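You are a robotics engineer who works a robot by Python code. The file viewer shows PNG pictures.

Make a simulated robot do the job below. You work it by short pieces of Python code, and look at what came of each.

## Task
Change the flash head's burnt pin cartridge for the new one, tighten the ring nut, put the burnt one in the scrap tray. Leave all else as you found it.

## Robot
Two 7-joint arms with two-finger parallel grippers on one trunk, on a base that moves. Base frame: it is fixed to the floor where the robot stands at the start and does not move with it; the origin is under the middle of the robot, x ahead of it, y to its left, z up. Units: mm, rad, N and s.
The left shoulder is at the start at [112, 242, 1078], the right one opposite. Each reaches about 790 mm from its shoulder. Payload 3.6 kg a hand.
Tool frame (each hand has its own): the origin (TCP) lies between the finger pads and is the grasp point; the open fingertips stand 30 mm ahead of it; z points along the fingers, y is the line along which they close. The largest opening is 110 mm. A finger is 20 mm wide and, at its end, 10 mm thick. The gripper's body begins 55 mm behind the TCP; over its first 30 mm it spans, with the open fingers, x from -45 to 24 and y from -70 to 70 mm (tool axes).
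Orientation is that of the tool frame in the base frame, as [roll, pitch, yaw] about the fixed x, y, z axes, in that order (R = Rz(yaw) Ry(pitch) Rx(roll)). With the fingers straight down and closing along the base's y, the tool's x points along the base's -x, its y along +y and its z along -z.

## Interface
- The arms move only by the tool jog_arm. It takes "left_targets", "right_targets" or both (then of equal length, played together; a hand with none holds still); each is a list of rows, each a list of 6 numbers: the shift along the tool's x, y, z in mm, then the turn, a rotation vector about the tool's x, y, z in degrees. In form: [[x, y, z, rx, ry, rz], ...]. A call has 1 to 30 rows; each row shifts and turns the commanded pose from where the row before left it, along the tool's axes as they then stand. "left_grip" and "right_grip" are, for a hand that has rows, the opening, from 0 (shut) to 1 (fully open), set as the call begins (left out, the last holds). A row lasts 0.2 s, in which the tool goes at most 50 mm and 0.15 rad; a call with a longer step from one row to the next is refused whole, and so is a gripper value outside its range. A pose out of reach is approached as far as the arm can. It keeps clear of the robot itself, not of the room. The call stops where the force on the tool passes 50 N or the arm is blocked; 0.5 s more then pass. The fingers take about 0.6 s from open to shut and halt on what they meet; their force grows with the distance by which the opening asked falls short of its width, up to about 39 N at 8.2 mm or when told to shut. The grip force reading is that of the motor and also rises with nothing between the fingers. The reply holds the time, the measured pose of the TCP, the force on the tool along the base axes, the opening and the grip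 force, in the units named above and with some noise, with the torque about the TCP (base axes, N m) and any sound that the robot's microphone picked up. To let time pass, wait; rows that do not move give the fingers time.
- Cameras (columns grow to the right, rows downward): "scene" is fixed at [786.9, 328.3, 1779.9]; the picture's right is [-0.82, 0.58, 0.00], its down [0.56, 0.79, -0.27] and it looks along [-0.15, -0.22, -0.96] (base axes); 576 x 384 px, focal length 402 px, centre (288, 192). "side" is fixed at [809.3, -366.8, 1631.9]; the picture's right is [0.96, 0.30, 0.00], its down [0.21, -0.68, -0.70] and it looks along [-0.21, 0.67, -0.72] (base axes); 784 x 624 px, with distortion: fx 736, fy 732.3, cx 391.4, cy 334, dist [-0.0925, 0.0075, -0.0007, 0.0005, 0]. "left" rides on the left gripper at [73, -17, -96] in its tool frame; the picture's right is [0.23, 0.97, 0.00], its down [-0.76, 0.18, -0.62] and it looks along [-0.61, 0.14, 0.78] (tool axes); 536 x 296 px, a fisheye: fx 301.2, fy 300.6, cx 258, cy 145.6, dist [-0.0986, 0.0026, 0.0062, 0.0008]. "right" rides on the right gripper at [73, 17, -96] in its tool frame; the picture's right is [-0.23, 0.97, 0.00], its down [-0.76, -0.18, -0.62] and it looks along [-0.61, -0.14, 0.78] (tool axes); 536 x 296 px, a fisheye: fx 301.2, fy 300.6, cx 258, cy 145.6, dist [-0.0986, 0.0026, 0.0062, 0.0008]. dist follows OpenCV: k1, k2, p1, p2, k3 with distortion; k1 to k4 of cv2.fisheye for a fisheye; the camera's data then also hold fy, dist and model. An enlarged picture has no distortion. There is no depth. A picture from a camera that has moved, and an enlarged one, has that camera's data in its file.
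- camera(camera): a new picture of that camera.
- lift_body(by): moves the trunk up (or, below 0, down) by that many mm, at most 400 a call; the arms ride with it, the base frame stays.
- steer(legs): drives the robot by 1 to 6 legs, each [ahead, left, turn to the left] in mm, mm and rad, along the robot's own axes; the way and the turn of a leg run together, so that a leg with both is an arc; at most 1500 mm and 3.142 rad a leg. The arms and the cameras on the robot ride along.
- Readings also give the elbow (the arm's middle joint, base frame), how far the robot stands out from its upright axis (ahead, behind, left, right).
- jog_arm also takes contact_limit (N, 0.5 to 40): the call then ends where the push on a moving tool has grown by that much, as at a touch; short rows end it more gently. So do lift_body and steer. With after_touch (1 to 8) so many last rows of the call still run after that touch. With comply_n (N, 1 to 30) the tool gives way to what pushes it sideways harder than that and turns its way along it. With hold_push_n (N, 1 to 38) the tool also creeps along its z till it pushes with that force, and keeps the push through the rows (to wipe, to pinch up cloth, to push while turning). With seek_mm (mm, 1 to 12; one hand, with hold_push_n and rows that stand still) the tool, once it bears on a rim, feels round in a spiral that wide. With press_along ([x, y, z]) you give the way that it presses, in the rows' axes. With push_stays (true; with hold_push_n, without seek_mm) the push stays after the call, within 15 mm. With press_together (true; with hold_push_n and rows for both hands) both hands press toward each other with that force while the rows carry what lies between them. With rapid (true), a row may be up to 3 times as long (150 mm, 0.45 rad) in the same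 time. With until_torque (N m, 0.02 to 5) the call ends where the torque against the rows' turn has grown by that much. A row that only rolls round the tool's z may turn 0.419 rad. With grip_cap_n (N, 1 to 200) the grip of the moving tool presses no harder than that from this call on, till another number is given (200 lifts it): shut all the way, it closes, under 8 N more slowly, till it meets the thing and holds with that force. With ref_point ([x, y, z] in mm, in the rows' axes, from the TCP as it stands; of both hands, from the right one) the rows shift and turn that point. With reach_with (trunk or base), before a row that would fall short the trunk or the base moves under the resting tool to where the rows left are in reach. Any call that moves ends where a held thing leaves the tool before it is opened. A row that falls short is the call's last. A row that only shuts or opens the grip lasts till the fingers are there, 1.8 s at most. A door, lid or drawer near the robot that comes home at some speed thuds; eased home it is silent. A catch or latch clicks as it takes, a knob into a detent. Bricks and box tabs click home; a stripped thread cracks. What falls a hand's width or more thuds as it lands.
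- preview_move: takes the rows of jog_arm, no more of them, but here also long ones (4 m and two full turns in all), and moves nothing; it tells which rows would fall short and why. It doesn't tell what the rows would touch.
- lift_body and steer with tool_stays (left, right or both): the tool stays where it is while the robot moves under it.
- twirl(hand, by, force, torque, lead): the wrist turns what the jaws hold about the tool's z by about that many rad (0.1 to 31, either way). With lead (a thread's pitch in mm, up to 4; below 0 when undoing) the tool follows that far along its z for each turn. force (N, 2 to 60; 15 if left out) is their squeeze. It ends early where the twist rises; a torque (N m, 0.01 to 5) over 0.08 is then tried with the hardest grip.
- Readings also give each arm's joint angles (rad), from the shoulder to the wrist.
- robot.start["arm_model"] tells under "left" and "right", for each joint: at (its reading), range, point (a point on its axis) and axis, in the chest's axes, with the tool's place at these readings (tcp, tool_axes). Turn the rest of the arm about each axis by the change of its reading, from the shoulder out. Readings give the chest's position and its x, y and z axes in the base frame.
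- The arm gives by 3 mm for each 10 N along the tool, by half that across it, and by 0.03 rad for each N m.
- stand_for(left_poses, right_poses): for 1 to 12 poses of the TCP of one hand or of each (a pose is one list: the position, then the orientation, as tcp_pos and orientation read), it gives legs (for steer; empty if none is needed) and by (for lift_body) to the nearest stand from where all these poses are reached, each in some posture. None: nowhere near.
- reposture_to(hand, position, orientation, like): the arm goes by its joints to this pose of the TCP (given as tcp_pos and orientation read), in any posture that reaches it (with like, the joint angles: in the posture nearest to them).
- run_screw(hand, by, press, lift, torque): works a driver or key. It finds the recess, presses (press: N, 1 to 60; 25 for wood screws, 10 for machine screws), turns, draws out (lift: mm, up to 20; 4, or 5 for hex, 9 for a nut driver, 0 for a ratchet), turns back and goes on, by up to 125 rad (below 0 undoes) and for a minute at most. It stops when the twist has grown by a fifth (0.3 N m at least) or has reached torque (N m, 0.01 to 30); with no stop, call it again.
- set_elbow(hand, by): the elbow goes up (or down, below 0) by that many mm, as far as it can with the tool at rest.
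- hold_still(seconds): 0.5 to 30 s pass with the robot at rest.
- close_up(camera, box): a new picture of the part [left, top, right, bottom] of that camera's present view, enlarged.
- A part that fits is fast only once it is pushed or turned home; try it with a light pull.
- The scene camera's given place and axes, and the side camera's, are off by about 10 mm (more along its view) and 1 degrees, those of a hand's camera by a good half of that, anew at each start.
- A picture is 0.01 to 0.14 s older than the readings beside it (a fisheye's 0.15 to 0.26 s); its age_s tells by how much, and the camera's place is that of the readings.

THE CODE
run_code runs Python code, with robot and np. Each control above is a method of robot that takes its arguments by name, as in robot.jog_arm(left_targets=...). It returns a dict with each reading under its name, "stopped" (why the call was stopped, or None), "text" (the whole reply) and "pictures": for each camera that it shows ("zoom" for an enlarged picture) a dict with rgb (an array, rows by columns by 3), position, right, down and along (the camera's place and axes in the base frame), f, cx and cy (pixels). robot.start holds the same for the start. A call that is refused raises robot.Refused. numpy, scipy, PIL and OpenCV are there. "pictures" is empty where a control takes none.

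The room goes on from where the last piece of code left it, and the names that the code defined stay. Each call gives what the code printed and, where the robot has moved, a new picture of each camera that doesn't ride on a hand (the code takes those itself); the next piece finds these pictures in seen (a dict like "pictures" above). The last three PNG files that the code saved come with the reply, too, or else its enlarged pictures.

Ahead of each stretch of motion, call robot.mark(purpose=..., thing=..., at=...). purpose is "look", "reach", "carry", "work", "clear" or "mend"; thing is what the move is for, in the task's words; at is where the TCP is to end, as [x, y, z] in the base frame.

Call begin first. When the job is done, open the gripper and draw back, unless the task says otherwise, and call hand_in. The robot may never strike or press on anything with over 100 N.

Request:
begin()

```text
The code runs in /workdir/runs/start0.
t: 0.0
left_tcp_pos: [442.5, 322.6, 1076.1]
left_orientation: [3.141, 0.001, -3.14]
left_wrist_force: [0.8, 0.9, -0.6]
left_ft_torque: [0.03, -0.01, 0.03]
left_width: 110.0
left_grasp_force: 0.0
left_joint angles: [2.583, 1.114, -1.855, 1.936, 2.861, -2.302, 1.676]
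left_elbow: [234.6, 508.7, 1184.1]
right_tcp_pos: [409.4, -44.2, 1079.3]
right_orientation: [3.141, -0.003, -3.141]
right_wrist_force: [-0.8, -0.4, 0.0]
right_ft_torque: [0.03, -0.01, 0.02]
right_width: 109.9
right_grasp_force: 0.1
right_joint angles: [2.405, 0.377, -1.574, 1.866, -1.644, 1.97, -2.288]
right_elbow: [361.5, -328.8, 1238.8]
trunk travel left (down, up): [-196.0, 567.0]
robot x, y, heading: [0.4, -1.5, -0.004]
stands out: [495.0, 272.0, 580.0, 382.0]
chest position: [93.3, -0.0, 1083.1]
chest axes: [[0.9664, 0.0, -0.257], [0.0, 1.0, -0.0001], [0.257, 0.0001, 0.9664]]
at 0 s; pictures: scene, side
```

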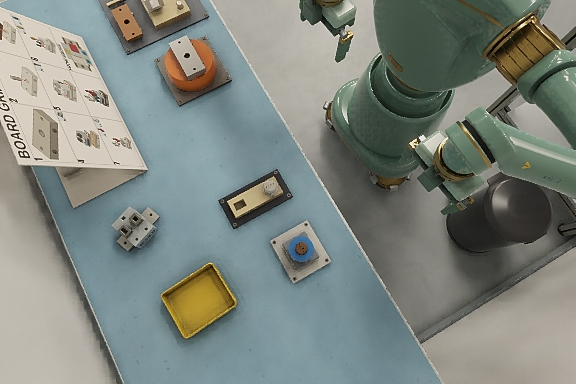

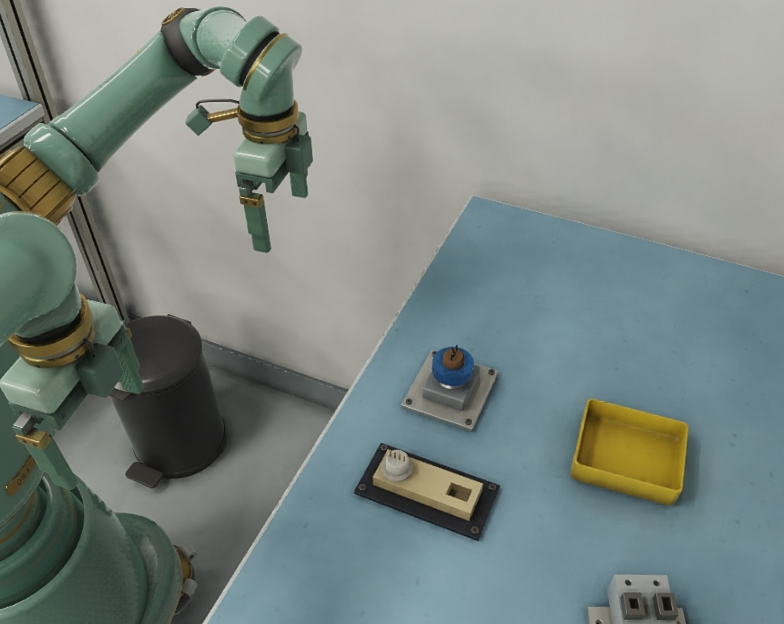

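```python
from PIL import Image
print(robot.start.keys())
def sv(p,n):
    Image.fromarray(p['rgb']).save(n)
r=robot.close_up(camera='side',box=[390,325,520,435]); sv(r['pictures']['zoom'],'a.png'); z1=r['pictures']['zoom']
print({k:v for k,v in z1.items() if k!='rgb'}, z1['rgb'].shape)
r=robot.close_up(camera='side',box=[350,430,510,550]); sv(r['pictures']['zoom'],'b.png'); z2=r['pictures']['zoom']
r=robot.close_up(camera='scene',box=[210,155,350,295]); sv(r['pictures']['zoom'],'c.png'); z3=r['pictures']['zoom']
print(r['text'])
```

```text
dict_keys(['stopped', 'text', 't', 'left_tcp_pos', 'left_orientation', 'left_wrist_force', 'left_ft_torque', 'left_width', 'left_grasp_force', 'left_joint angles', 'left_elbow', 'right_tcp_pos', 'right_orientation', 'right_wrist_force', 'right_ft_torque', 'right_width', 'right_grasp_force', 'right_joint angles', 'right_elbow', 'trunk travel left (down, up)', 'robot x, y, heading', 'stands out', 'chest position', 'chest axes', 'pictures', 'arm_model'])
{'position': array([ 809.3, -366.8, 1631.9]), 'right': array([0.9551, 0.2963, 0.    ]), 'down': array([ 0.2124, -0.6848, -0.6971]), 'along': array([-0.2065,  0.6658, -0.717 ]), 'f': 4173.8, 'cx': 29.7, 'cy': 51.3, 'age_s': 0.107} (630, 784, 3)
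2.74 times; it has an f, cx and cy of its own
at 0 s; pictures: a.png, b.png, c.png
```

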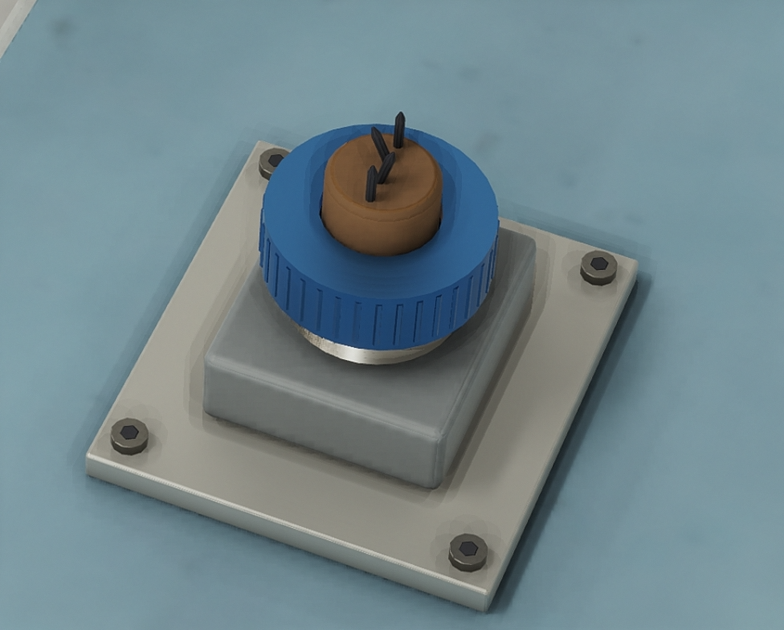

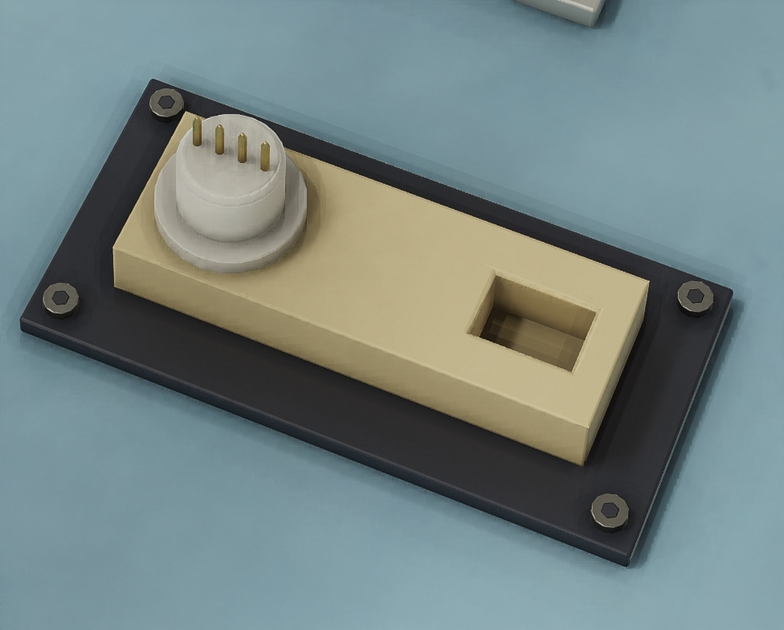

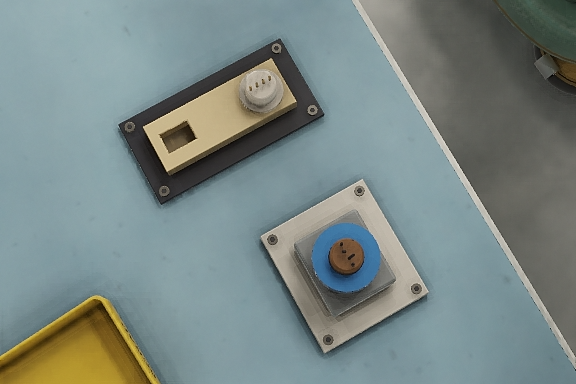

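```python
r=robot.close_up(camera='scene',box=[265,215,337,287]); z4=r['pictures']['zoom']; sv(z4,'a.png'); print(r['text'], z4['rgb'].shape)
r=robot.close_up(camera='scene',box=[212,162,308,230]); z5=r['pictures']['zoom']; sv(z5,'b.png')
r=robot.close_up(camera='scene',box=[0,0,260,215]); z6=r['pictures']['zoom']; sv(z6,'c.png')
for z in (z2,z3,z4,z5): print({k:v for k,v in z.items() if k!='rgb'})
print({k:v for k,v in robot.start['pictures']['side'].items() if k!='rgb'})
print(robot.start['arm_model'])
```

```text
5.33 times; it has an f, cx and cy of its own (384, 576, 3)
{'position': array([ 809.3, -366.8, 1631.9]), 'right': array([0.9551, 0.2963, 0.    ]), 'down': array([ 0.2124, -0.6848, -0.6971]), 'along': array([-0.2065,  0.6658, -0.717 ]), 'f': 3569.9, 'cx': 202.6, 'cy': -452.3, 'age_s': 0.107}
{'position': array([ 786.9,  328.3, 1779.9]), 'right': array([-0.8153,  0.5791,  0.    ]), 'down': array([ 0.5581,  0.7857, -0.2668]), 'along': array([-0.1545, -0.2175, -0.9638]), 'f': 1101.8, 'cx': 309.9, 'cy': 101.5, 'age_s': 0.101}
{'position': array([ 786.9,  328.3, 1779.9]), 'right': array([-0.8153,  0.5791,  0.    ]), 'down': array([ 0.5581,  0.7857, -0.2668]), 'along': array([-0.1545, -0.2175, -0.9638]), 'f': 2142.4, 'cx': 218.7, 'cy': -122.7, 'age_s': 0.101}
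{'position': array([ 786.9,  328.3, 1779.9]), 'right': array([-0.8153,  0.5791,  0.    ]), 'down': array([ 0.5581,  0.7857, -0.2668]), 'along': array([-0.1545, -0.2175, -0.9638]), 'f': 2268.4, 'cx': 446.1, 'cy': 169.4, 'age_s': 0.101}
{'position': array([ 809.3, -366.8, 1631.9]), 'right': array([0.9551, 0.2963, 0.    ]), 'down': array([ 0.2124, -0.6848, -0.6971]), 'along': array([-0.2065,  0.6658, -0.717 ]), 'f': 736.0, 'cx': 391.4, 'cy': 334.0, 'fy': 732.3, 'dist': array([-0.0925,  0.0075, -0.0007,  0.0005,  0.    ]), 'model': 'radial', 'age_s': 0.107}
{'left': {'at': [2.58239, 1.11282, -1.85476, 1.93522, 2.8599, -2.30157, 1.67587], 'range': [[-1.15192, 2.96706], [-0.40143, 2.56563], [-2.56563, 2.56563], [0.03491, 2.51327], [-2.86234, 2.86234], [-2.86234, 2.86234], [-3.00197, 3.00197]], 'point': [[19.3, 173.5, 0.2], [19.3, 241.6, 0.2], [41.2, 325.5, 35.3], [112.6, 509.0, 134.1], [178.2, 463.1, 188.2], [288.9, 322.8, 268.4], [303.0, 322.8, 215.3]], 'axis': [[0.0, -1.0, -0.0001], [-0.848, -0.0001, 0.53], [-0.2342, -0.8969, -0.375], [0.6809, 0.124, -0.7218], [-0.5648, 0.7162, -0.4098], [-0.9611, 0.0899, 0.2612], [-0.2578, 0.0001, 0.9662]], 'slides': [False, False, False, False, False, False, False], 'tcp': [337.9, 322.8, 84.8], 'tool_axes': [[-0.9662, -0.0011, -0.2578], [-0.0011, 1.0, -0.0004], [0.2578, -0.0001, -0.9662]]}, 'right': {'at': [2.40559, 0.37647, -1.57411, 1.86506, -1.64393, 1.971, -2.28795], 'range': [[-1.15192, 2.96706], [-0.40143, 2.56563], [-2.56563, 2.56563], [0.03491, 2.51327], [-2.86234, 2.86234], [-2.86234, 2.86234], [-3.00197, 3.00197]], 'point': [[19.3, -173.8, 0.1], [19.3, -241.9, 0.1], [77.7, -276.3, 64.6], [221.2, -329.5, 223.1], [246.0, -240.0, 250.1], [257.3, -44.8, 261.6], [271.4, -44.8, 208.5]], 'axis': [[0.0, -1.0, -0.0001], [0.7415, 0.0001, -0.6709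], [0.624, -0.3677, 0.6895], [-0.7407, 0.0029, 0.6718], [0.0573, 0.9966, 0.0589], [-0.5026, 0.5693, -0.6507], [0.2565, 0.0003, -0.9666]], 'slides': [False, False, False, False, False, False, False], 'tcp': [306.0, -44.8, 78.0], 'tool_axes': [[-0.9666, 0.0, -0.2565], [-0.0001, 1.0, 0.0003], [0.2565, 0.0003, -0.9666]]}}
at 0 s; pictures: a.png, b.png, c.png
```

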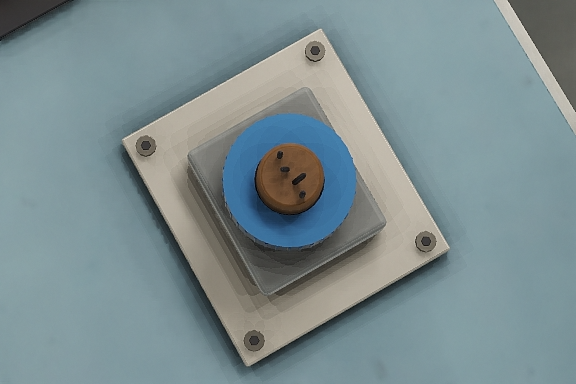

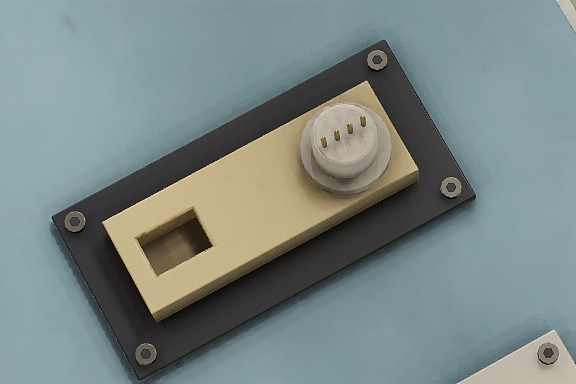

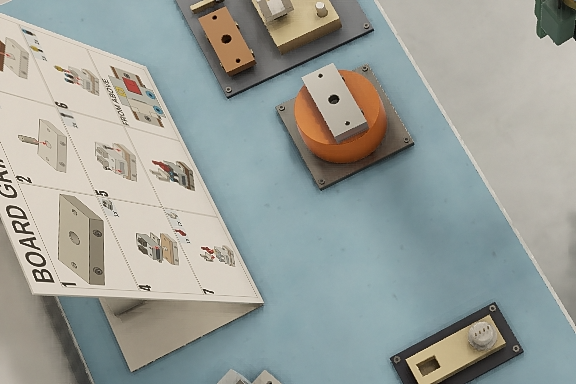

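```python
import cv2
def ray(p,u,v):
    if 'dist' in p and p.get('model')=='radial':
        K=np.array([[p['f'],0,p['cx']],[0,p['fy'],p['cy']],[0,0,1]])
        x,y=cv2.undistortPoints(np.array([[[u,v]]],float),K,np.array(p['dist'],float))[0,0]
    elif 'dist' in p:
        K=np.array([[p['f'],0,p['cx']],[0,p['fy'],p['cy']],[0,0,1]])
        x,y=cv2.fisheye.undistortPoints(np.array([[[u,v]]],float),K,np.array(p['dist'],float))[0,0]
    else:
        x,y=(u-p['cx'])/p['f'],(v-p['cy'])/p['f']
    d=np.array(p['along'])+x*np.array(p['right'])+y*np.array(p['down'])
    return np.array(p['position'],float),d/np.linalg.norm(d)
def tri(*obs):
    A=np.zeros((3,3));b=np.zeros(3);rs=[]
    for p,u,v in obs:
        o,d=ray(p,u,v);M=np.eye(3)-np.outer(d,d);A+=M;b+=M@o;rs.append((o,M))
    X=np.linalg.solve(A,b)
    return X,[round(float(np.linalg.norm(M@(X-o))),1) for o,M in rs]
def onz(p,u,v,z):
    o,d=ray(p,u,v);return o+d*(z-o[2])/d[2]
def proj(p,X):
    d=np.array(X,float)-p['position'];z=d@p['along']
    return np.array([p['cx']+p['f']*(d@p['right'])/z,p['cy']+p['f']*(d@p['down'])/z])
np.set_printoptions(precision=1,suppress=True)
for n,a,b in [('h-+',(274,162),(425,241)),('h++',(598,266),(254,341)),('h--',(129,434),(315,50)),('h+-',(468,550),(146,146)),
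  ('oldtop',(383,172),(291,177)),('nuttop',(381,211),(290,180)),('pin1',(371,199),(279,158)),('pin4',(399,146),(302,197)),('blk+-top',(441,436),(188,155)),('blk--top',(206,355),(308,88))]:
    print(n,*tri((z1,*a),(z4,*b)))
for n,a,b in [('n-+',(166,102),(451,187)),('n++',(694,297),(146,354)),('n--',(60,298),(377,60)),('n+-',(609,511),(74,221)),
  ('newtop',(230,157),(344,134)),('pinA',(197,145),(363,126)),('pinD',(265,170),(324,148)),('top+-',(588,429),(103,222)),('top++',(649,282),(156,315)),('top--',(113,248),(368,81)),
  ('p-+',(495,270),(214,246)),('p++',(597,313),(156,277)),('p+-',(573,372),(135,237)),('p--',(468,333),(194,207))]:
    print(n,*tri((z2,*a),(z5,*b)))
S=robot.start['pictures']
for n,a,b in [('t-+',(590,400),(240,303)),('t++',(689,424),(186,339)),('t+-',(680,497),(160,294)),('t--',(571,468),(212,262))]:
    print(n,*tri((S['side'],*a),(S['scene'],*b)))
```

```text
h-+ [664.1 303.3 890.7] [0.9, 0.9]
h++ [745.2 295.2 889. ] [0.6, 0.6]
h-- [654.1 212.5 890.3] [0.8, 0.8]
h+- [735.2 204.4 888.7] [0.9, 0.9]
oldtop [699.6 255.1 948.7] [1.0, 1.0]
nuttop [699.6 254.8 936.3] [0.7, 0.7]
pin1 [699.  246.5 948.7] [1.1, 1.1]
pin4 [700.9 263.9 948.7] [0.8, 0.8]
blk+-top [724.2 219.8 906.6] [1.1, 1.1]
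blk--top [668.2 226.  907.8] [1.0, 1.0]
n-+ [645.5 134.3 888.7] [1.2, 1.2]
n++ [784.4 119.5 886.1] [1.4, 1.4]
n-- [638.6  72.2 888.6] [1.5, 1.5]
n+- [777.7  56.9 886.9] [1.7, 1.7]
newtop [672.7 100.  923.9] [1.3, 1.3]
pinA [664.3 101.4 923.2] [1.6, 1.6]
pinD [681.8  99.7 922.6] [1.7, 1.7]
top+- [768.9  68.2 900.6] [1.5, 1.5]
top++ [773.2 111.8 899.2] [0.8, 0.8]
top-- [649.1  81.3 901.8] [1.3, 1.3]
p-+ [738.3 102.4 902. ] [1.5, 1.5]
p++ [764.   99.1 900.2] [1.5, 1.5]
p+- [762.1  81.  901.7] [1.3, 1.3]
p-- [736.   84.2 901.2] [1.3, 1.3]
t-+ [872.7 269.6 905.6] [3.9, 3.9]
t++ [999.3 265.  907.8] [1.4, 1.4]
t+- [995.9 156.3 903.8] [0.7, 0.7]
t-- [869.6 162.8 900.6] [1.7, 1.7]
at 0 s; pictures: none, as the robot has not moved
```

```python
for n,uv in [('edge',(210,0)),('edge',(320,185)),('edge',(440,383))]: print(n,onz(S['scene'],*uv,882))
print('corner',onz(S['side'],473,197,882),onz(S['side'],783,275,882),onz(S['side'],205,622,882))
print('bin',tri((S['scene'],515,208),(S['side'],155,352)))
print('wall',onz(S['side'],340,412,0),onz(S['side'],215,368,0),onz(S['scene'],420,335,0),onz(S['scene'],570,232,0))
print('post',onz(S['side'],125,315,0), onz(S['scene'],490,115,0))
print('wheels',onz(S['scene'],390,185,30),onz(S['scene'],326,115,30))
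pi=np.pi
def P(x,y,z,yaw=0): return [x,y,z,pi,0,pi+np.radians(yaw)]
r=robot.stand_for(left_poses=[P(700,255,948),P(700,255,1050),P(650,420,1050)],right_poses=[P(700,255,965,40),P(935,213,940,40),P(673,100,940,-50),P(700,255,1020,40)])
print(r['text'])
r=robot.stand_for(left_poses=[P(700,255,948),P(700,255,1050),P(650,420,1050)],right_poses=[P(700,255,965,84),P(935,213,940,40),P(673,100,940,-6),P(700,255,1020,84)])
print(r['text'])
r=robot.stand_for(left_poses=[P(700,255,948),P(700,255,1050),P(935,213,940),P(673,100,940,-6)])
print(r['text'])
```

```text
edge [ 504.6 -429.2  882. ]
edge [572.4 155.1 882. ]
edge [624.2 637.2 882. ]
corner [630.  691.8 882. ] [1148.2  638.8  882. ] [ 532.3 -130.9  882. ]
bin (array([-15.2, 520.4, 454.2]), [4.0, 4.0])
wall [292.4 812.7  -0. ] [-120.   857.5    0. ] [410.8 752.8   0. ] [-419.5  808.7    0. ]
post [-503.9  976.3    0. ] [-522.6  178.3    0. ]
wheels [109.6 174.8  30. ] [ 137.7 -272.5   30. ]
legs: [[375.0, 300.0, 0.0], [0.0, 0.0, 0.262]]
by: 200.0
legs: [[375.0, 300.0, 0.0], [0.0, 0.0, 0.262]]
by: 200.0
legs: [[375.0, 0.0, 0.0]]
by: 100.0
at 0 s; pictures: scene, side
```

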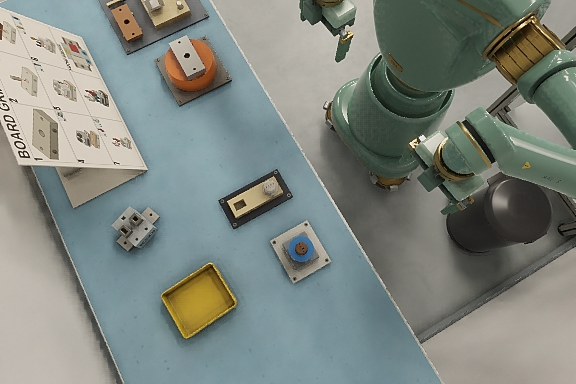

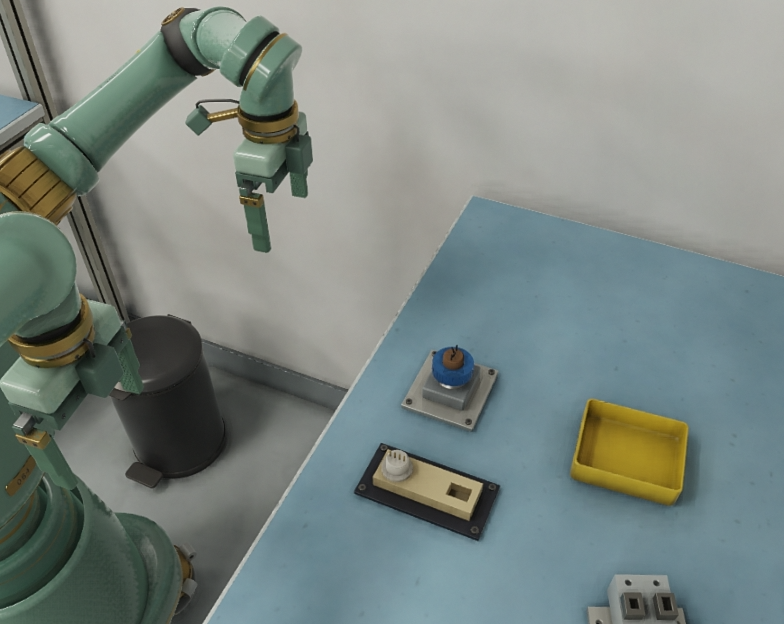

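```python
from scipy.spatial.transform import Rotation as Rot
from scipy.optimize import least_squares
AM=robot.start['arm_model']
def fk(h,q,cp,ca):
    m=AM[h];R=np.eye(3);t=np.zeros(3);pts=[]
    for i in range(7):
        a=np.array(m['axis'][i]);a/=np.linalg.norm(a);p=np.array(m['point'][i])
        pts.append(R@p+t)
        Ri=Rot.from_rotvec(a*(q[i]-m['at'][i])).as_matrix()
        t=R@(p-Ri@p)+t;R=R@Ri
    C=np.array(ca).T
    return C@(R@np.array(m['tcp'])+t)+cp, C@R@np.array(m['tool_axes']).T,[C@p+cp for p in pts]
def Rd(yaw): return Rot.from_euler('xyz',[pi,0,pi+np.radians(yaw)]).as_matrix()
def ik(h,X,R,q0,cp,ca):
    rg=np.array(AM[h]['range'])
    def f(q):
        p,Rr,_=fk(h,q,cp,ca)
        return np.r_[p-X,200*Rot.from_matrix(Rr@R.T).as_rotvec(),1*(q-q0)]
    s=least_squares(f,q0,bounds=(rg[:,0]+.02,rg[:,1]-.02));return s.x,np.linalg.norm(s.fun[:6]),fk(h,s.x,cp,ca)[2][3]
st=robot.start
np.set_printoptions(precision=2,suppress=True)
cp=np.array(st['chest position'])+[280,80,0];ca=st['chest axes']
for h,seq in [('right',[(700,255,1040,30),(700,255,948,30),(700,255,948,-30),(700,255,948,90),(640,-100,1050,0)]),('left',[(700,255,1040,-6),(700,255,965,-6),(935,213,940,-6),(673,100,940,-6),(673,100,940,-96),(700,255,965,-96),(700,255,965,-6),(700,255,965,84)])]:
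    q=np.array(st[h+'_joint angles'])
    for x,y,z,yw in seq:
        q,e,el=ik(h,np.array([x,y,z]),Rd(yw),q,cp,ca);print(h,(x,y,z,yw),q,round(e,1),el)
for L,Rr in [([P(700,255,965,-6),P(935,213,940,-6),P(673,100,940,-6),P(700,255,965,-96)],[P(700,255,948,30),P(700,255,1040,30)])]:
    print(robot.stand_for(left_poses=L,right_poses=Rr)['text'])
r=robot.close_up(camera='side',box=[100,380,400,624]); sv(r['pictures']['zoom'],'a.png')
r=robot.close_up(camera='side',box=[170,90,350,260]); sv(r['pictures']['zoom'],'b.png')
for c in ['left','right']:
    r=robot.camera(camera=c); print(r['pictures'].keys()); globals()['h0'+c]=r['pictures'][c]
Image.fromarray(np.vstack([h0left['rgb'],h0right['rgb']])).resize((1072,1184)).save('c.png')
```

```text
right (700, 255, 1040, 30) [ 2.33 -0.35 -1.63  1.12 -1.66  1.92 -2.83] 0.0 [ 640.7   -27.9  1213.72]
right (700, 255, 948, 30) [ 2.15 -0.34 -1.71  1.24 -1.74  1.74 -2.66] 0.0 [ 663.67  -31.07 1163.33]
right (700, 255, 948, -30) [ 2.11 -0.33 -1.66  1.24 -1.82  1.79 -1.62] 0.0 [ 667.    -32.18 1153.79]
right (700, 255, 948, 90) [ 2.43 -0.27 -1.91  1.68 -1.57  1.1  -2.98] 74.9 [ 639.82  -52.98 1235.99]
right (640, -100, 1050, 0) [ 2.95  0.74 -2.18  2.29 -1.29  1.58 -2.42] 0.0 [ 514.65 -355.76 1291.65]
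Traceback (most recent call last):
  File "code5", line 27, in <module>
    q,e,el=ik(h,np.array([x,y,z]),Rd(yw),q,cp,ca);print(h,(x,y,z,yw),q,round(e,1),el)
           ~~^^^^^^^^^^^^^^^^^^^^^^^^^^^^^^^^^^^^
  File "code5", line 20, in ik
    s=least_squares(f,q0,bounds=(rg[:,0]+.02,rg[:,1]-.02));return s.x,np.linalg.norm(s.fun[:6]),fk(h,s.x,cp,ca)[2][3]
ValueError: Initial guess is outside of provided bounds
at 0 s; pictures: none, as the robot has not moved
```

```python
def ik(h,X,R,q0,cp,ca):
    rg=np.array(AM[h]['range']);q0=np.clip(q0,rg[:,0]+.03,rg[:,1]-.03)
    def f(q):
        p,Rr,_=fk(h,q,cp,ca)
        return np.r_[p-X,200*Rot.from_matrix(Rr@R.T).as_rotvec(),1*(q-q0)]
    s=least_squares(f,q0,bounds=(rg[:,0]+.02,rg[:,1]-.02));return s.x,np.linalg.norm(s.fun[:6]),fk(h,s.x,cp,ca)[2][3]
for h,seq in [('left',[(700,255,1040,-6),(700,255,965,-6),(935,213,940,-6),(673,100,940,-6),(673,100,940,-96),(700,255,965,-96),(700,255,965,-6),(700,255,965,84)])]:
    q=np.array(st[h+'_joint angles'])
    for x,y,z,yw in seq:
        q,e,el=ik(h,np.array([x,y,z]),Rd(yw),q,cp,ca);print(h,(x,y,z,yw),q,round(e,1),el)
for L,Rr in [([P(700,255,965,-6),P(935,213,940,-6),P(673,100,940,-6),P(700,255,965,-96)],[P(700,255,948,30),P(700,255,1040,30)])]:
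    print(robot.stand_for(left_poses=L,right_poses=Rr)['text'])
r=robot.close_up(camera='side',box=[100,380,400,624]); sv(r['pictures']['zoom'],'a.png')
r=robot.close_up(camera='side',box=[170,90,350,260]); sv(r['pictures']['zoom'],'b.png'); zg=r['pictures']['zoom']
for c in ['left','right']:
    r=robot.camera(camera=c); print(r['pictures'].keys()); globals()['h0'+c]=r['pictures'][c]
Image.fromarray(np.vstack([h0left['rgb'],h0right['rgb']])).resize((1072,1184)).save('c.png')
```

```text
left (700, 255, 1040, -6) [ 2.43  0.79 -1.74  2.1   2.7  -1.94  1.81] 0.0 [ 592.66  523.04 1209.81]
left (700, 255, 965, -6) [ 2.24  0.82 -1.76  2.2   2.43 -1.81  1.81] 0.0 [ 608.79  529.41 1167.49]
left (935, 213, 940, -6) [ 1.99  0.27 -1.71  0.99  2.37 -1.92  1.22] 0.0 [ 696.98  377.65 1122.81]
left (673, 100, 940, -6) [ 2.22  0.29 -1.77  2.05  2.34 -1.59  2.06] 0.0 [ 678.57  383.34 1188.77]
left (673, 100, 940, -96) [ 1.91  0.3  -1.47  2.05  2.37 -2.02  0.75] 0.0 [ 697.05  387.46 1105.6 ]
left (700, 255, 965, -96) [ 1.92  0.82 -1.39  2.2   2.51 -2.15  0.47] 0.0 [ 624.68  529.8  1103.87]
left (700, 255, 965, -6) [ 2.19  0.82 -1.71  2.2   2.44 -1.86  1.84] 0.0 [ 611.56  530.59 1157.4 ]
left (700, 255, 965, 84) [ 2.74  0.62 -2.35  2.2   2.47 -1.28  2.98] 0.0 [ 572.33  485.   1275.59]
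legs: [[375.0, 225.0, 0.0], [0.0, 0.0, -0.262]]
by: 100.0
dict_keys(['left'])
dict_keys(['right'])
at 0 s; pictures: scene, side, a.png, b.png, c.png
```

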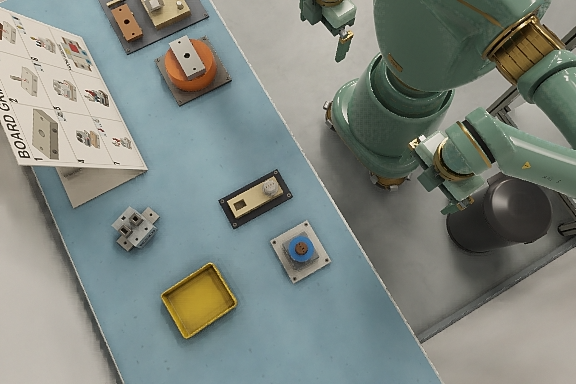

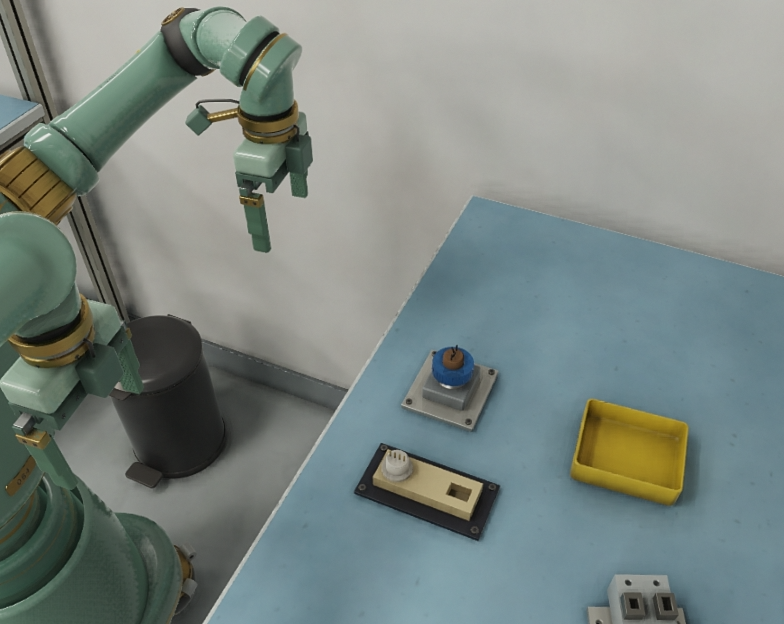

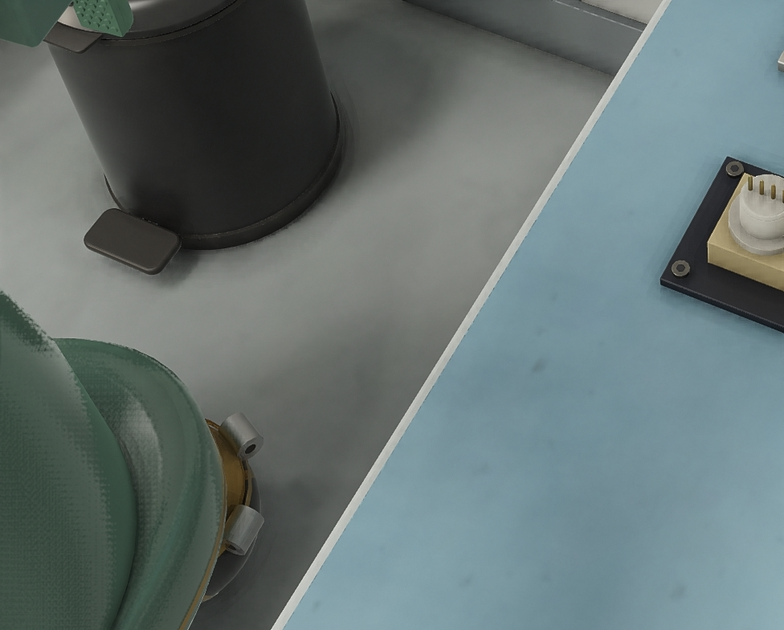

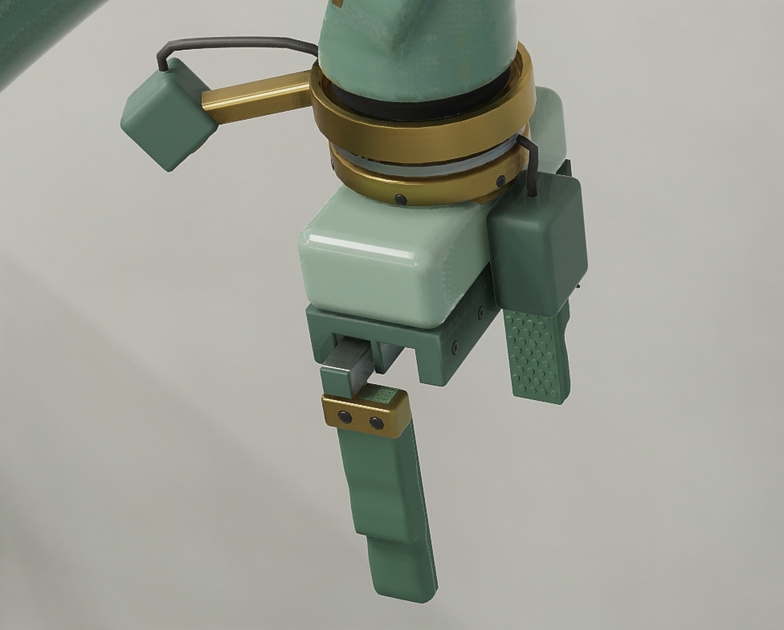

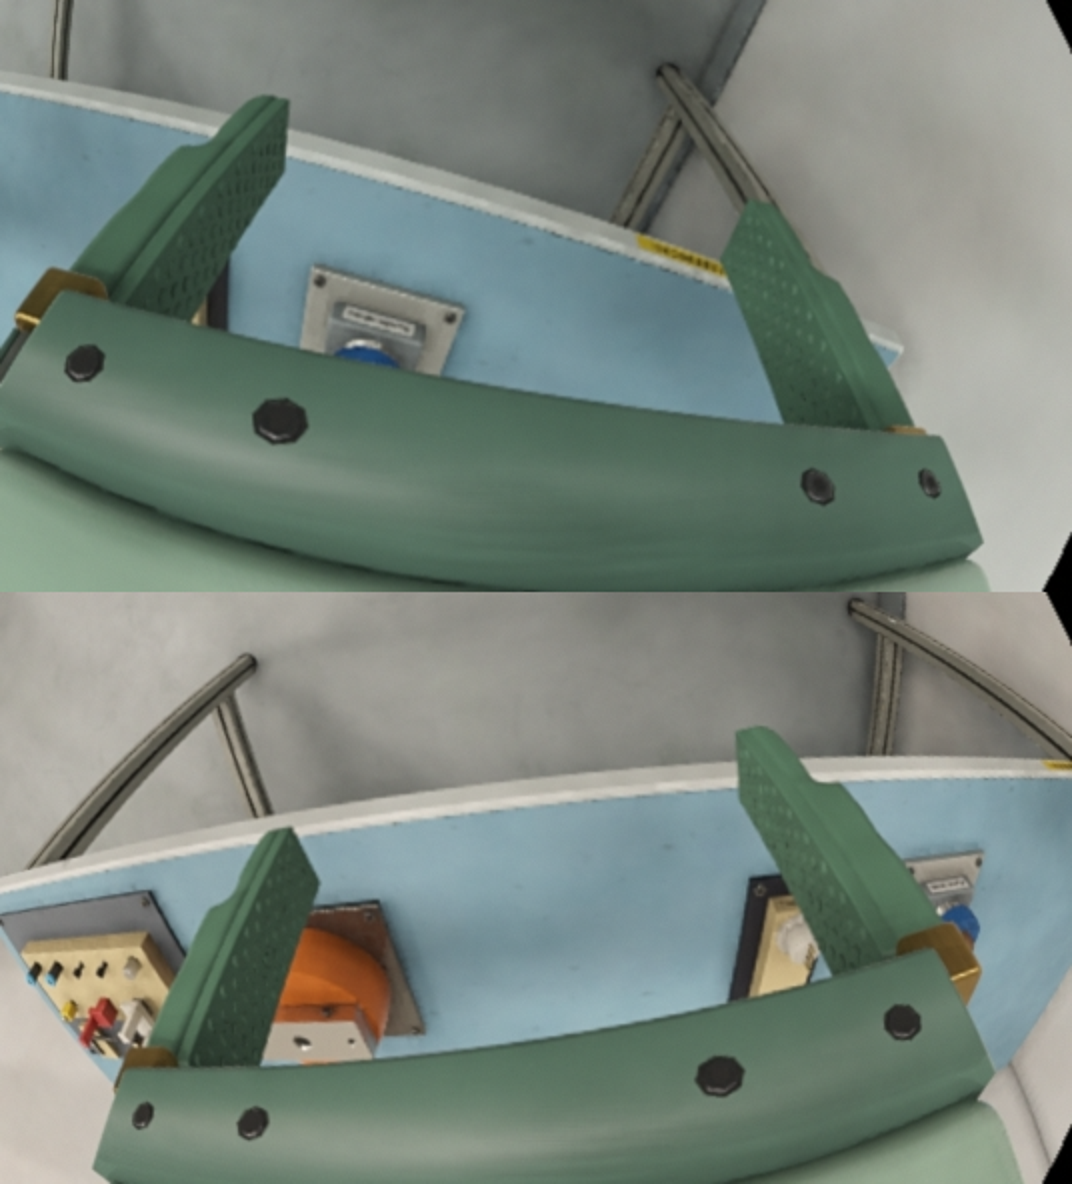

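```python
r=robot.close_up(camera='left',box=[145,125,240,190]); zl=r['pictures']['zoom']; Image.fromarray(zl['rgb']).rotate(180).resize((1072,592),Image.LANCZOS).save('a.png'); print(r['text'])
r=robot.close_up(camera='left',box=[300,105,390,150]); Image.fromarray(r['pictures']['zoom']['rgb']).rotate(180).resize((1072,592),Image.LANCZOS).save('b.png')
r=robot.close_up(camera='right',box=[360,115,510,200]); zr=r['pictures']['zoom']; Image.fromarray(zr['rgb']).rotate(180).resize((1072,592),Image.LANCZOS).save('c.png')
print({k:v for k,v in h0left.items() if k!='rgb'})
```

```text
5.16 times; it has an f, cx and cy of its own
{'position': array([ 367.6,  306.3, 1172.8]), 'right': array([-0.23,  0.97, -0.  ]), 'down': array([0.76, 0.18, 0.62]), 'along': array([ 0.61,  0.14, -0.78]), 'f': 301.2, 'cx': 258.0, 'cy': 145.6, 'fy': 300.6, 'dist': array([-0.1 ,  0.  ,  0.01,  0.  ]), 'model': 'fisheye', 'age_s': 0.181}
at 0 s; pictures: a.png, b.png, c.png
```

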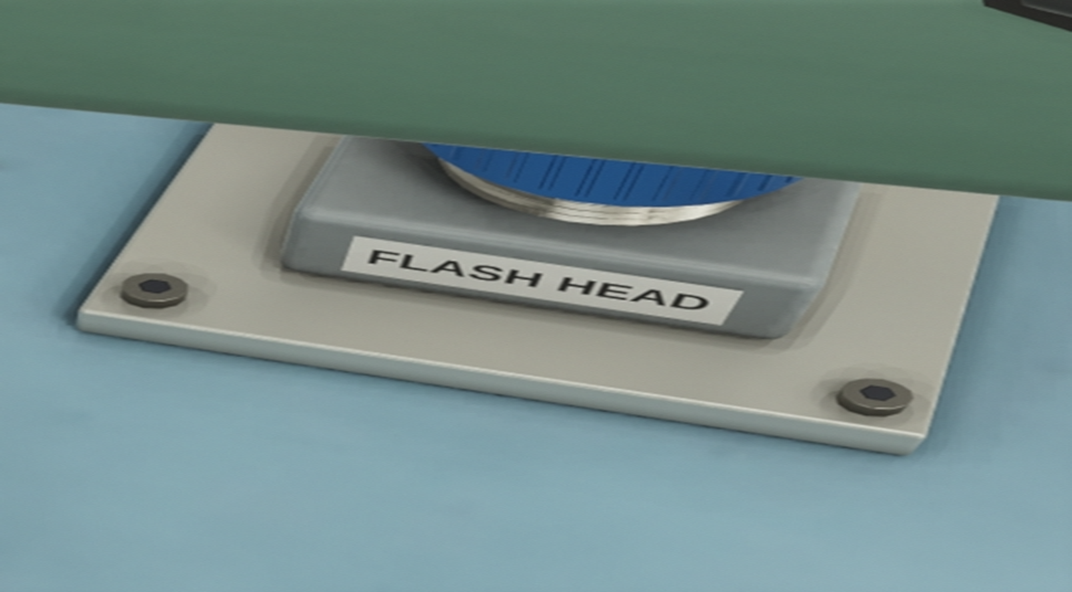

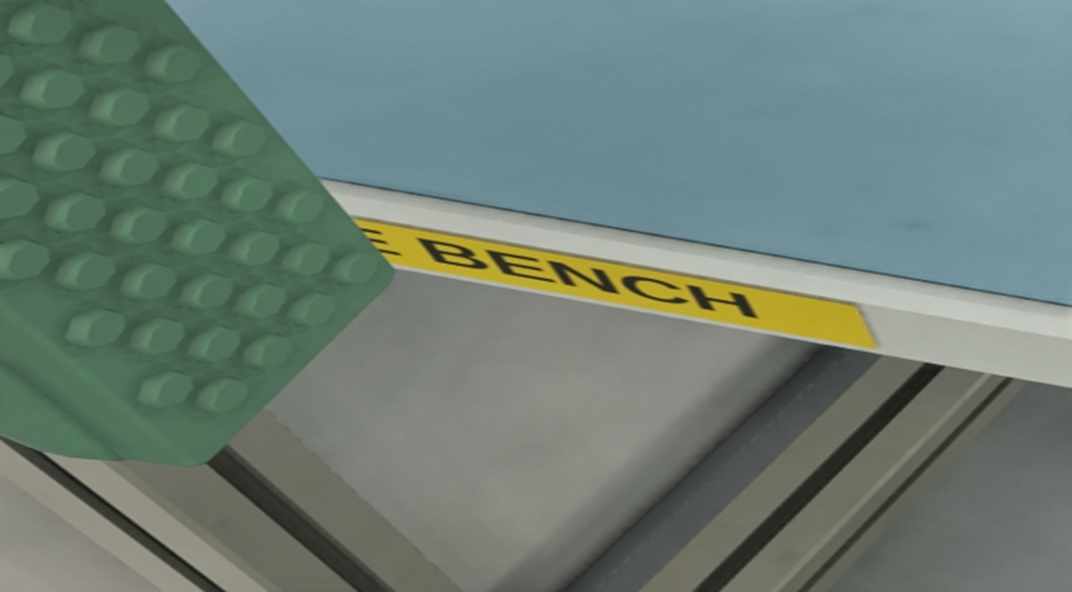

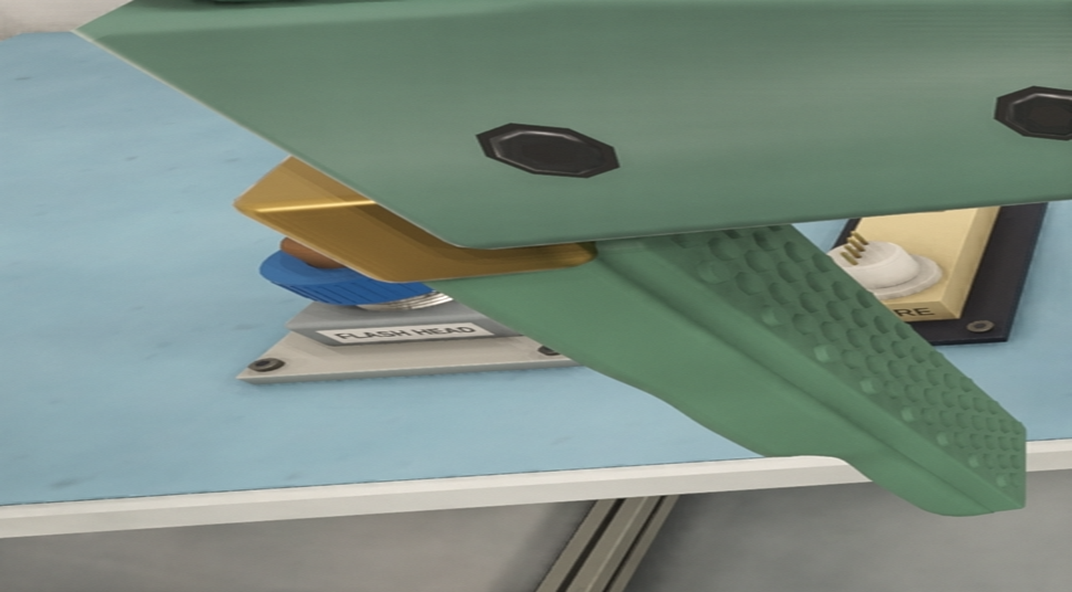

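```python
from scipy.spatial.transform import Slerp
last=robot.start
def pose(h,r=None):
    r=r or last
    return np.array(r[h+'_tcp_pos'],float),Rot.from_euler('xyz',r[h+'_orientation']).as_matrix()
def rows_of(p0,R0,poses):
    out=[]
    for p,R in poses:
        out.append([*(R0.T@(p-p0)),*np.degrees(Rot.from_matrix(R0.T@R).as_rotvec())]);p0,R0=p,R
    return [[float(v) for v in x] for x in out]
def path(p0,R0,wps,n=None,v=35,w=0.12,blend=25):
    # smooth path through waypoints [(p,R)], eased at both ends
    ps=[np.array(p0,float)]+[np.array(p,float) for p,_ in wps];Rs=Rot.from_matrix([R0]+[R for _,R in wps])
    d=[max(np.linalg.norm(ps[i+1]-ps[i])/v,(Rs[i].inv()*Rs[i+1]).magnitude()/w,1e-3) for i in range(len(wps))]
    T=np.r_[0,np.cumsum(d)]
    if n is None: n=int(min(30,max(2,np.ceil(T[-1]*1.25+0.5))))
    u=np.arange(1,n+1)/n; s=(0.6*u+0.4*(0.5-0.5*np.cos(pi*u)))*T[-1]
    sl=Slerp(T,Rs);ps=np.array(ps);out=[]
    for k,t in enumerate(s):
        b=min(blend/v,t,T[-1]-t); tt=np.clip(np.linspace(t-b,t+b,9),0,T[-1])
        p=np.array([np.interp(tt,T,ps[:,j]).mean() for j in range(3)])
        out.append((p,sl(min(t,T[-1])).as_matrix()))
    return out
def mk(h,wps,**k):
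    p0,R0=pose(h);return rows_of(p0,R0,path(p0,R0,wps,**k))
def W(x,y,z,yaw): return (np.array([x,y,z],float),Rd(yaw))
for bx,by in [(300,100),(330,100)]:
    def Wb(x,y,z,yw): return W(x-bx,y-by,z,yw)
    Lr=rows_of(*pose('left'),[Wb(660,470,1080,-6),Wb(700,255,1040,-6),Wb(700,255,962,-6),Wb(700,255,1020,-6),Wb(930,213,980,-6),Wb(930,213,935,-6),Wb(673,100,1000,-6),Wb(673,100,938,-6),Wb(700,255,1020,-96),Wb(700,255,962,-96)])
    print(robot.preview_move(left_targets=Lr)['text'])
    print(robot.stand_for(left_poses=[P(930-bx,213-by,935,-6),P(700-bx,255-by,962,-6),P(673-bx,100-by,938,-6)],right_poses=[P(700-bx,255-by,948,-20),P(700-bx,255-by,1030,-20)])['text'])
    Rr=rows_of(*pose('right'),[Wb(700,255,1040,-20),Wb(700,255,948,-20),Wb(700,255,948,-100),Wb(700,255,1030,-20),Wb(680,-100,1050,-20)])
    print(robot.preview_move(right_targets=Rr,left_targets=[[0,200,0,0,0,0]]+[[0]*6]*4)['text'])
```

```text
left hand would fall short: row 1, 2, 7, 8, 9 (row 1: joint 1, 5 at its end (1 is at the shoulder); short by 59.0 mm and 0.07 rad; another posture of the arm reaches the last pose; with reach_with the robot looks for a place from which the rows are in reach)
legs: [[75.0, 75.0, 0.0]]
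by: -100.0
every row is in reach
left hand would fall short: row 1, 2, 7, 8, 9 (row 1: joint 1, 5 at its end (1 is at the shoulder); short by 86.0 mm and 0.07 rad; another posture of the arm reaches the last pose; with reach_with the robot looks for a place from which the rows are in reach)
legs: []
by: -100.0
every row is in reach
at 0 s; pictures: scene, side
```

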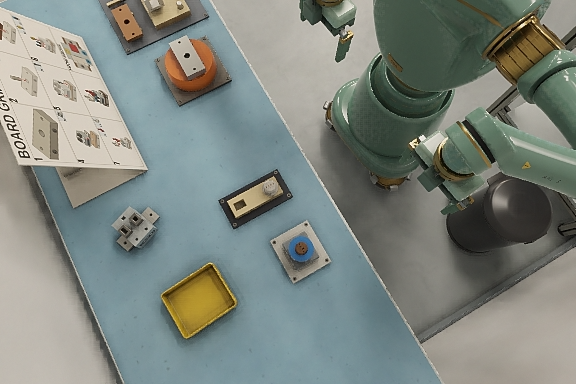

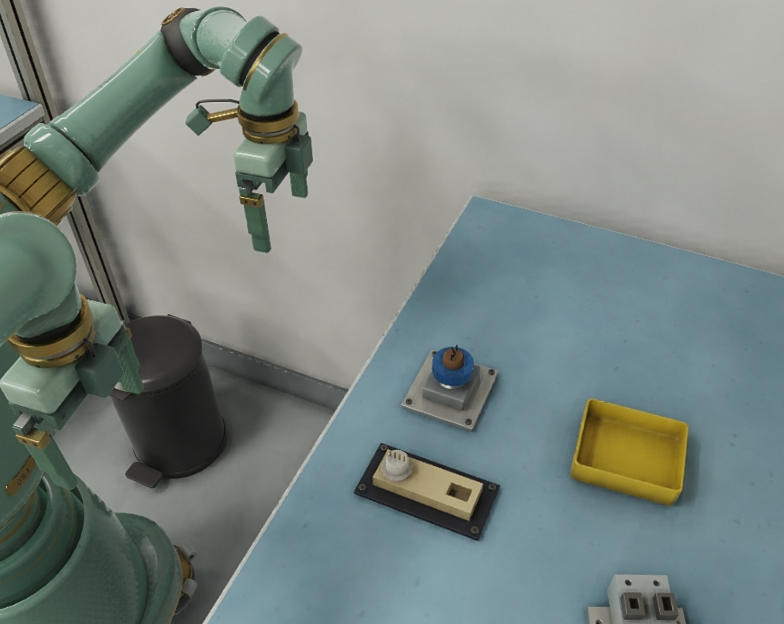

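```python
for bx,by in [(290,90),(270,80)]:
    def Wb(x,y,z,yw): return W(x-bx,y-by,z,yw)
    Lw=[Wb(760,480,1040,-6),Wb(760,480,1040,-6),Wb(760,480,1040,-6),Wb(760,480,1040,-6),Wb(760,480,1040,-6),Wb(700,255,1020,-6),Wb(700,255,962,-6),Wb(700,255,1020,-6),Wb(925,213,980,-6),Wb(925,213,935,-6),Wb(925,213,990,-6),Wb(673,100,1000,-6),Wb(673,100,938,-6),Wb(673,100,1000,-6),Wb(700,255,1020,-96),Wb(700,255,962,-96),Wb(700,255,1020,-96),Wb(760,480,1040,-50),Wb(760,480,1040,-50),Wb(760,480,1040,-50)]
    Rw=[Wb(700,255,1030,-20),Wb(700,255,948,-20),Wb(700,255,948,-100),Wb(700,255,1030,-20)]+[Wb(680,-110,1040,-20)]*14+[Wb(700,255,1030,-20),Wb(700,255,948,-20)]
    print(robot.preview_move(left_targets=rows_of(*pose('left'),Lw),right_targets=rows_of(*pose('right'),Rw))['text'])
print(onz(S['scene'],147,170,882),onz(S['scene'],62,25,882),onz(S['scene'],190,62,930))
```

```text
every row is in reach
every row is in reach
[ 882.55 -110.44  882.  ] [ 862.88 -587.57  882.  ] [ 654.97 -265.5   930.  ]
at 0 s; pictures: scene, side
```

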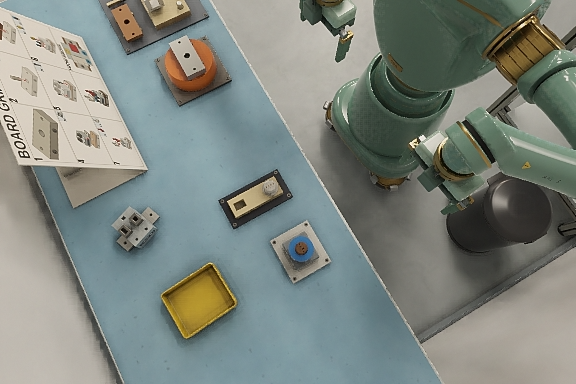

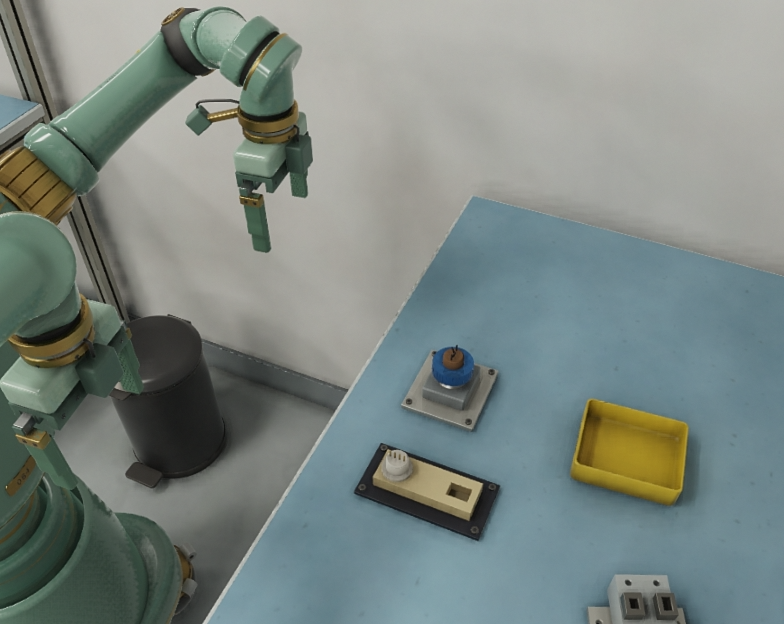

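```python
robot.mark(purpose='reach',thing='ring nut of the flash head',at=[700,255,948])
last=robot.steer(legs=[[280,82,0]])
print(last['text'])
for c in ['left','right']:
    globals()['h1'+c]=robot.camera(camera=c)['pictures'][c]
Image.fromarray(np.vstack([h1left['rgb'],h1right['rgb']])).resize((1072,1184)).save('c.png')
```

```text
t: 4.5
left_tcp_pos: [721.4, 405.0, 1077.4]
left_orientation: [3.141, 0.001, -3.142]
left_wrist_force: [0.7, 0.2, 0.5]
left_ft_torque: [0.03, 0.02, -0.02]
left_width: 110.0
left_grasp_force: 0.0
left_joint angles: [2.583, 1.112, -1.855, 1.936, 2.861, -2.302, 1.677]
left_elbow: [512.6, 590.5, 1180.2]
right_tcp_pos: [687.8, 37.2, 1078.1]
right_orientation: [3.141, -0.003, 3.14]
right_wrist_force: [0.0, 0.4, -0.2]
right_ft_torque: [-0.01, -0.02, 0.01]
right_width: 109.9
right_grasp_force: 0.0
right_joint angles: [2.405, 0.377, -1.574, 1.866, -1.644, 1.97, -2.288]
right_elbow: [640.3, -249.4, 1239.7]
trunk travel left (down, up): [-196.0, 567.0]
robot x, y, heading: [276.2, 79.1, -0.002]
stands out: [495.0, 326.0, 580.0, 383.0]
chest position: [371.5, 81.3, 1083.1]
chest axes: [[0.9664, -0.0009, -0.2569], [0.001, 1.0, 0.0001], [0.2569, -0.0003, 0.9664]]
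at 4 s; pictures: scene, side, c.png
```

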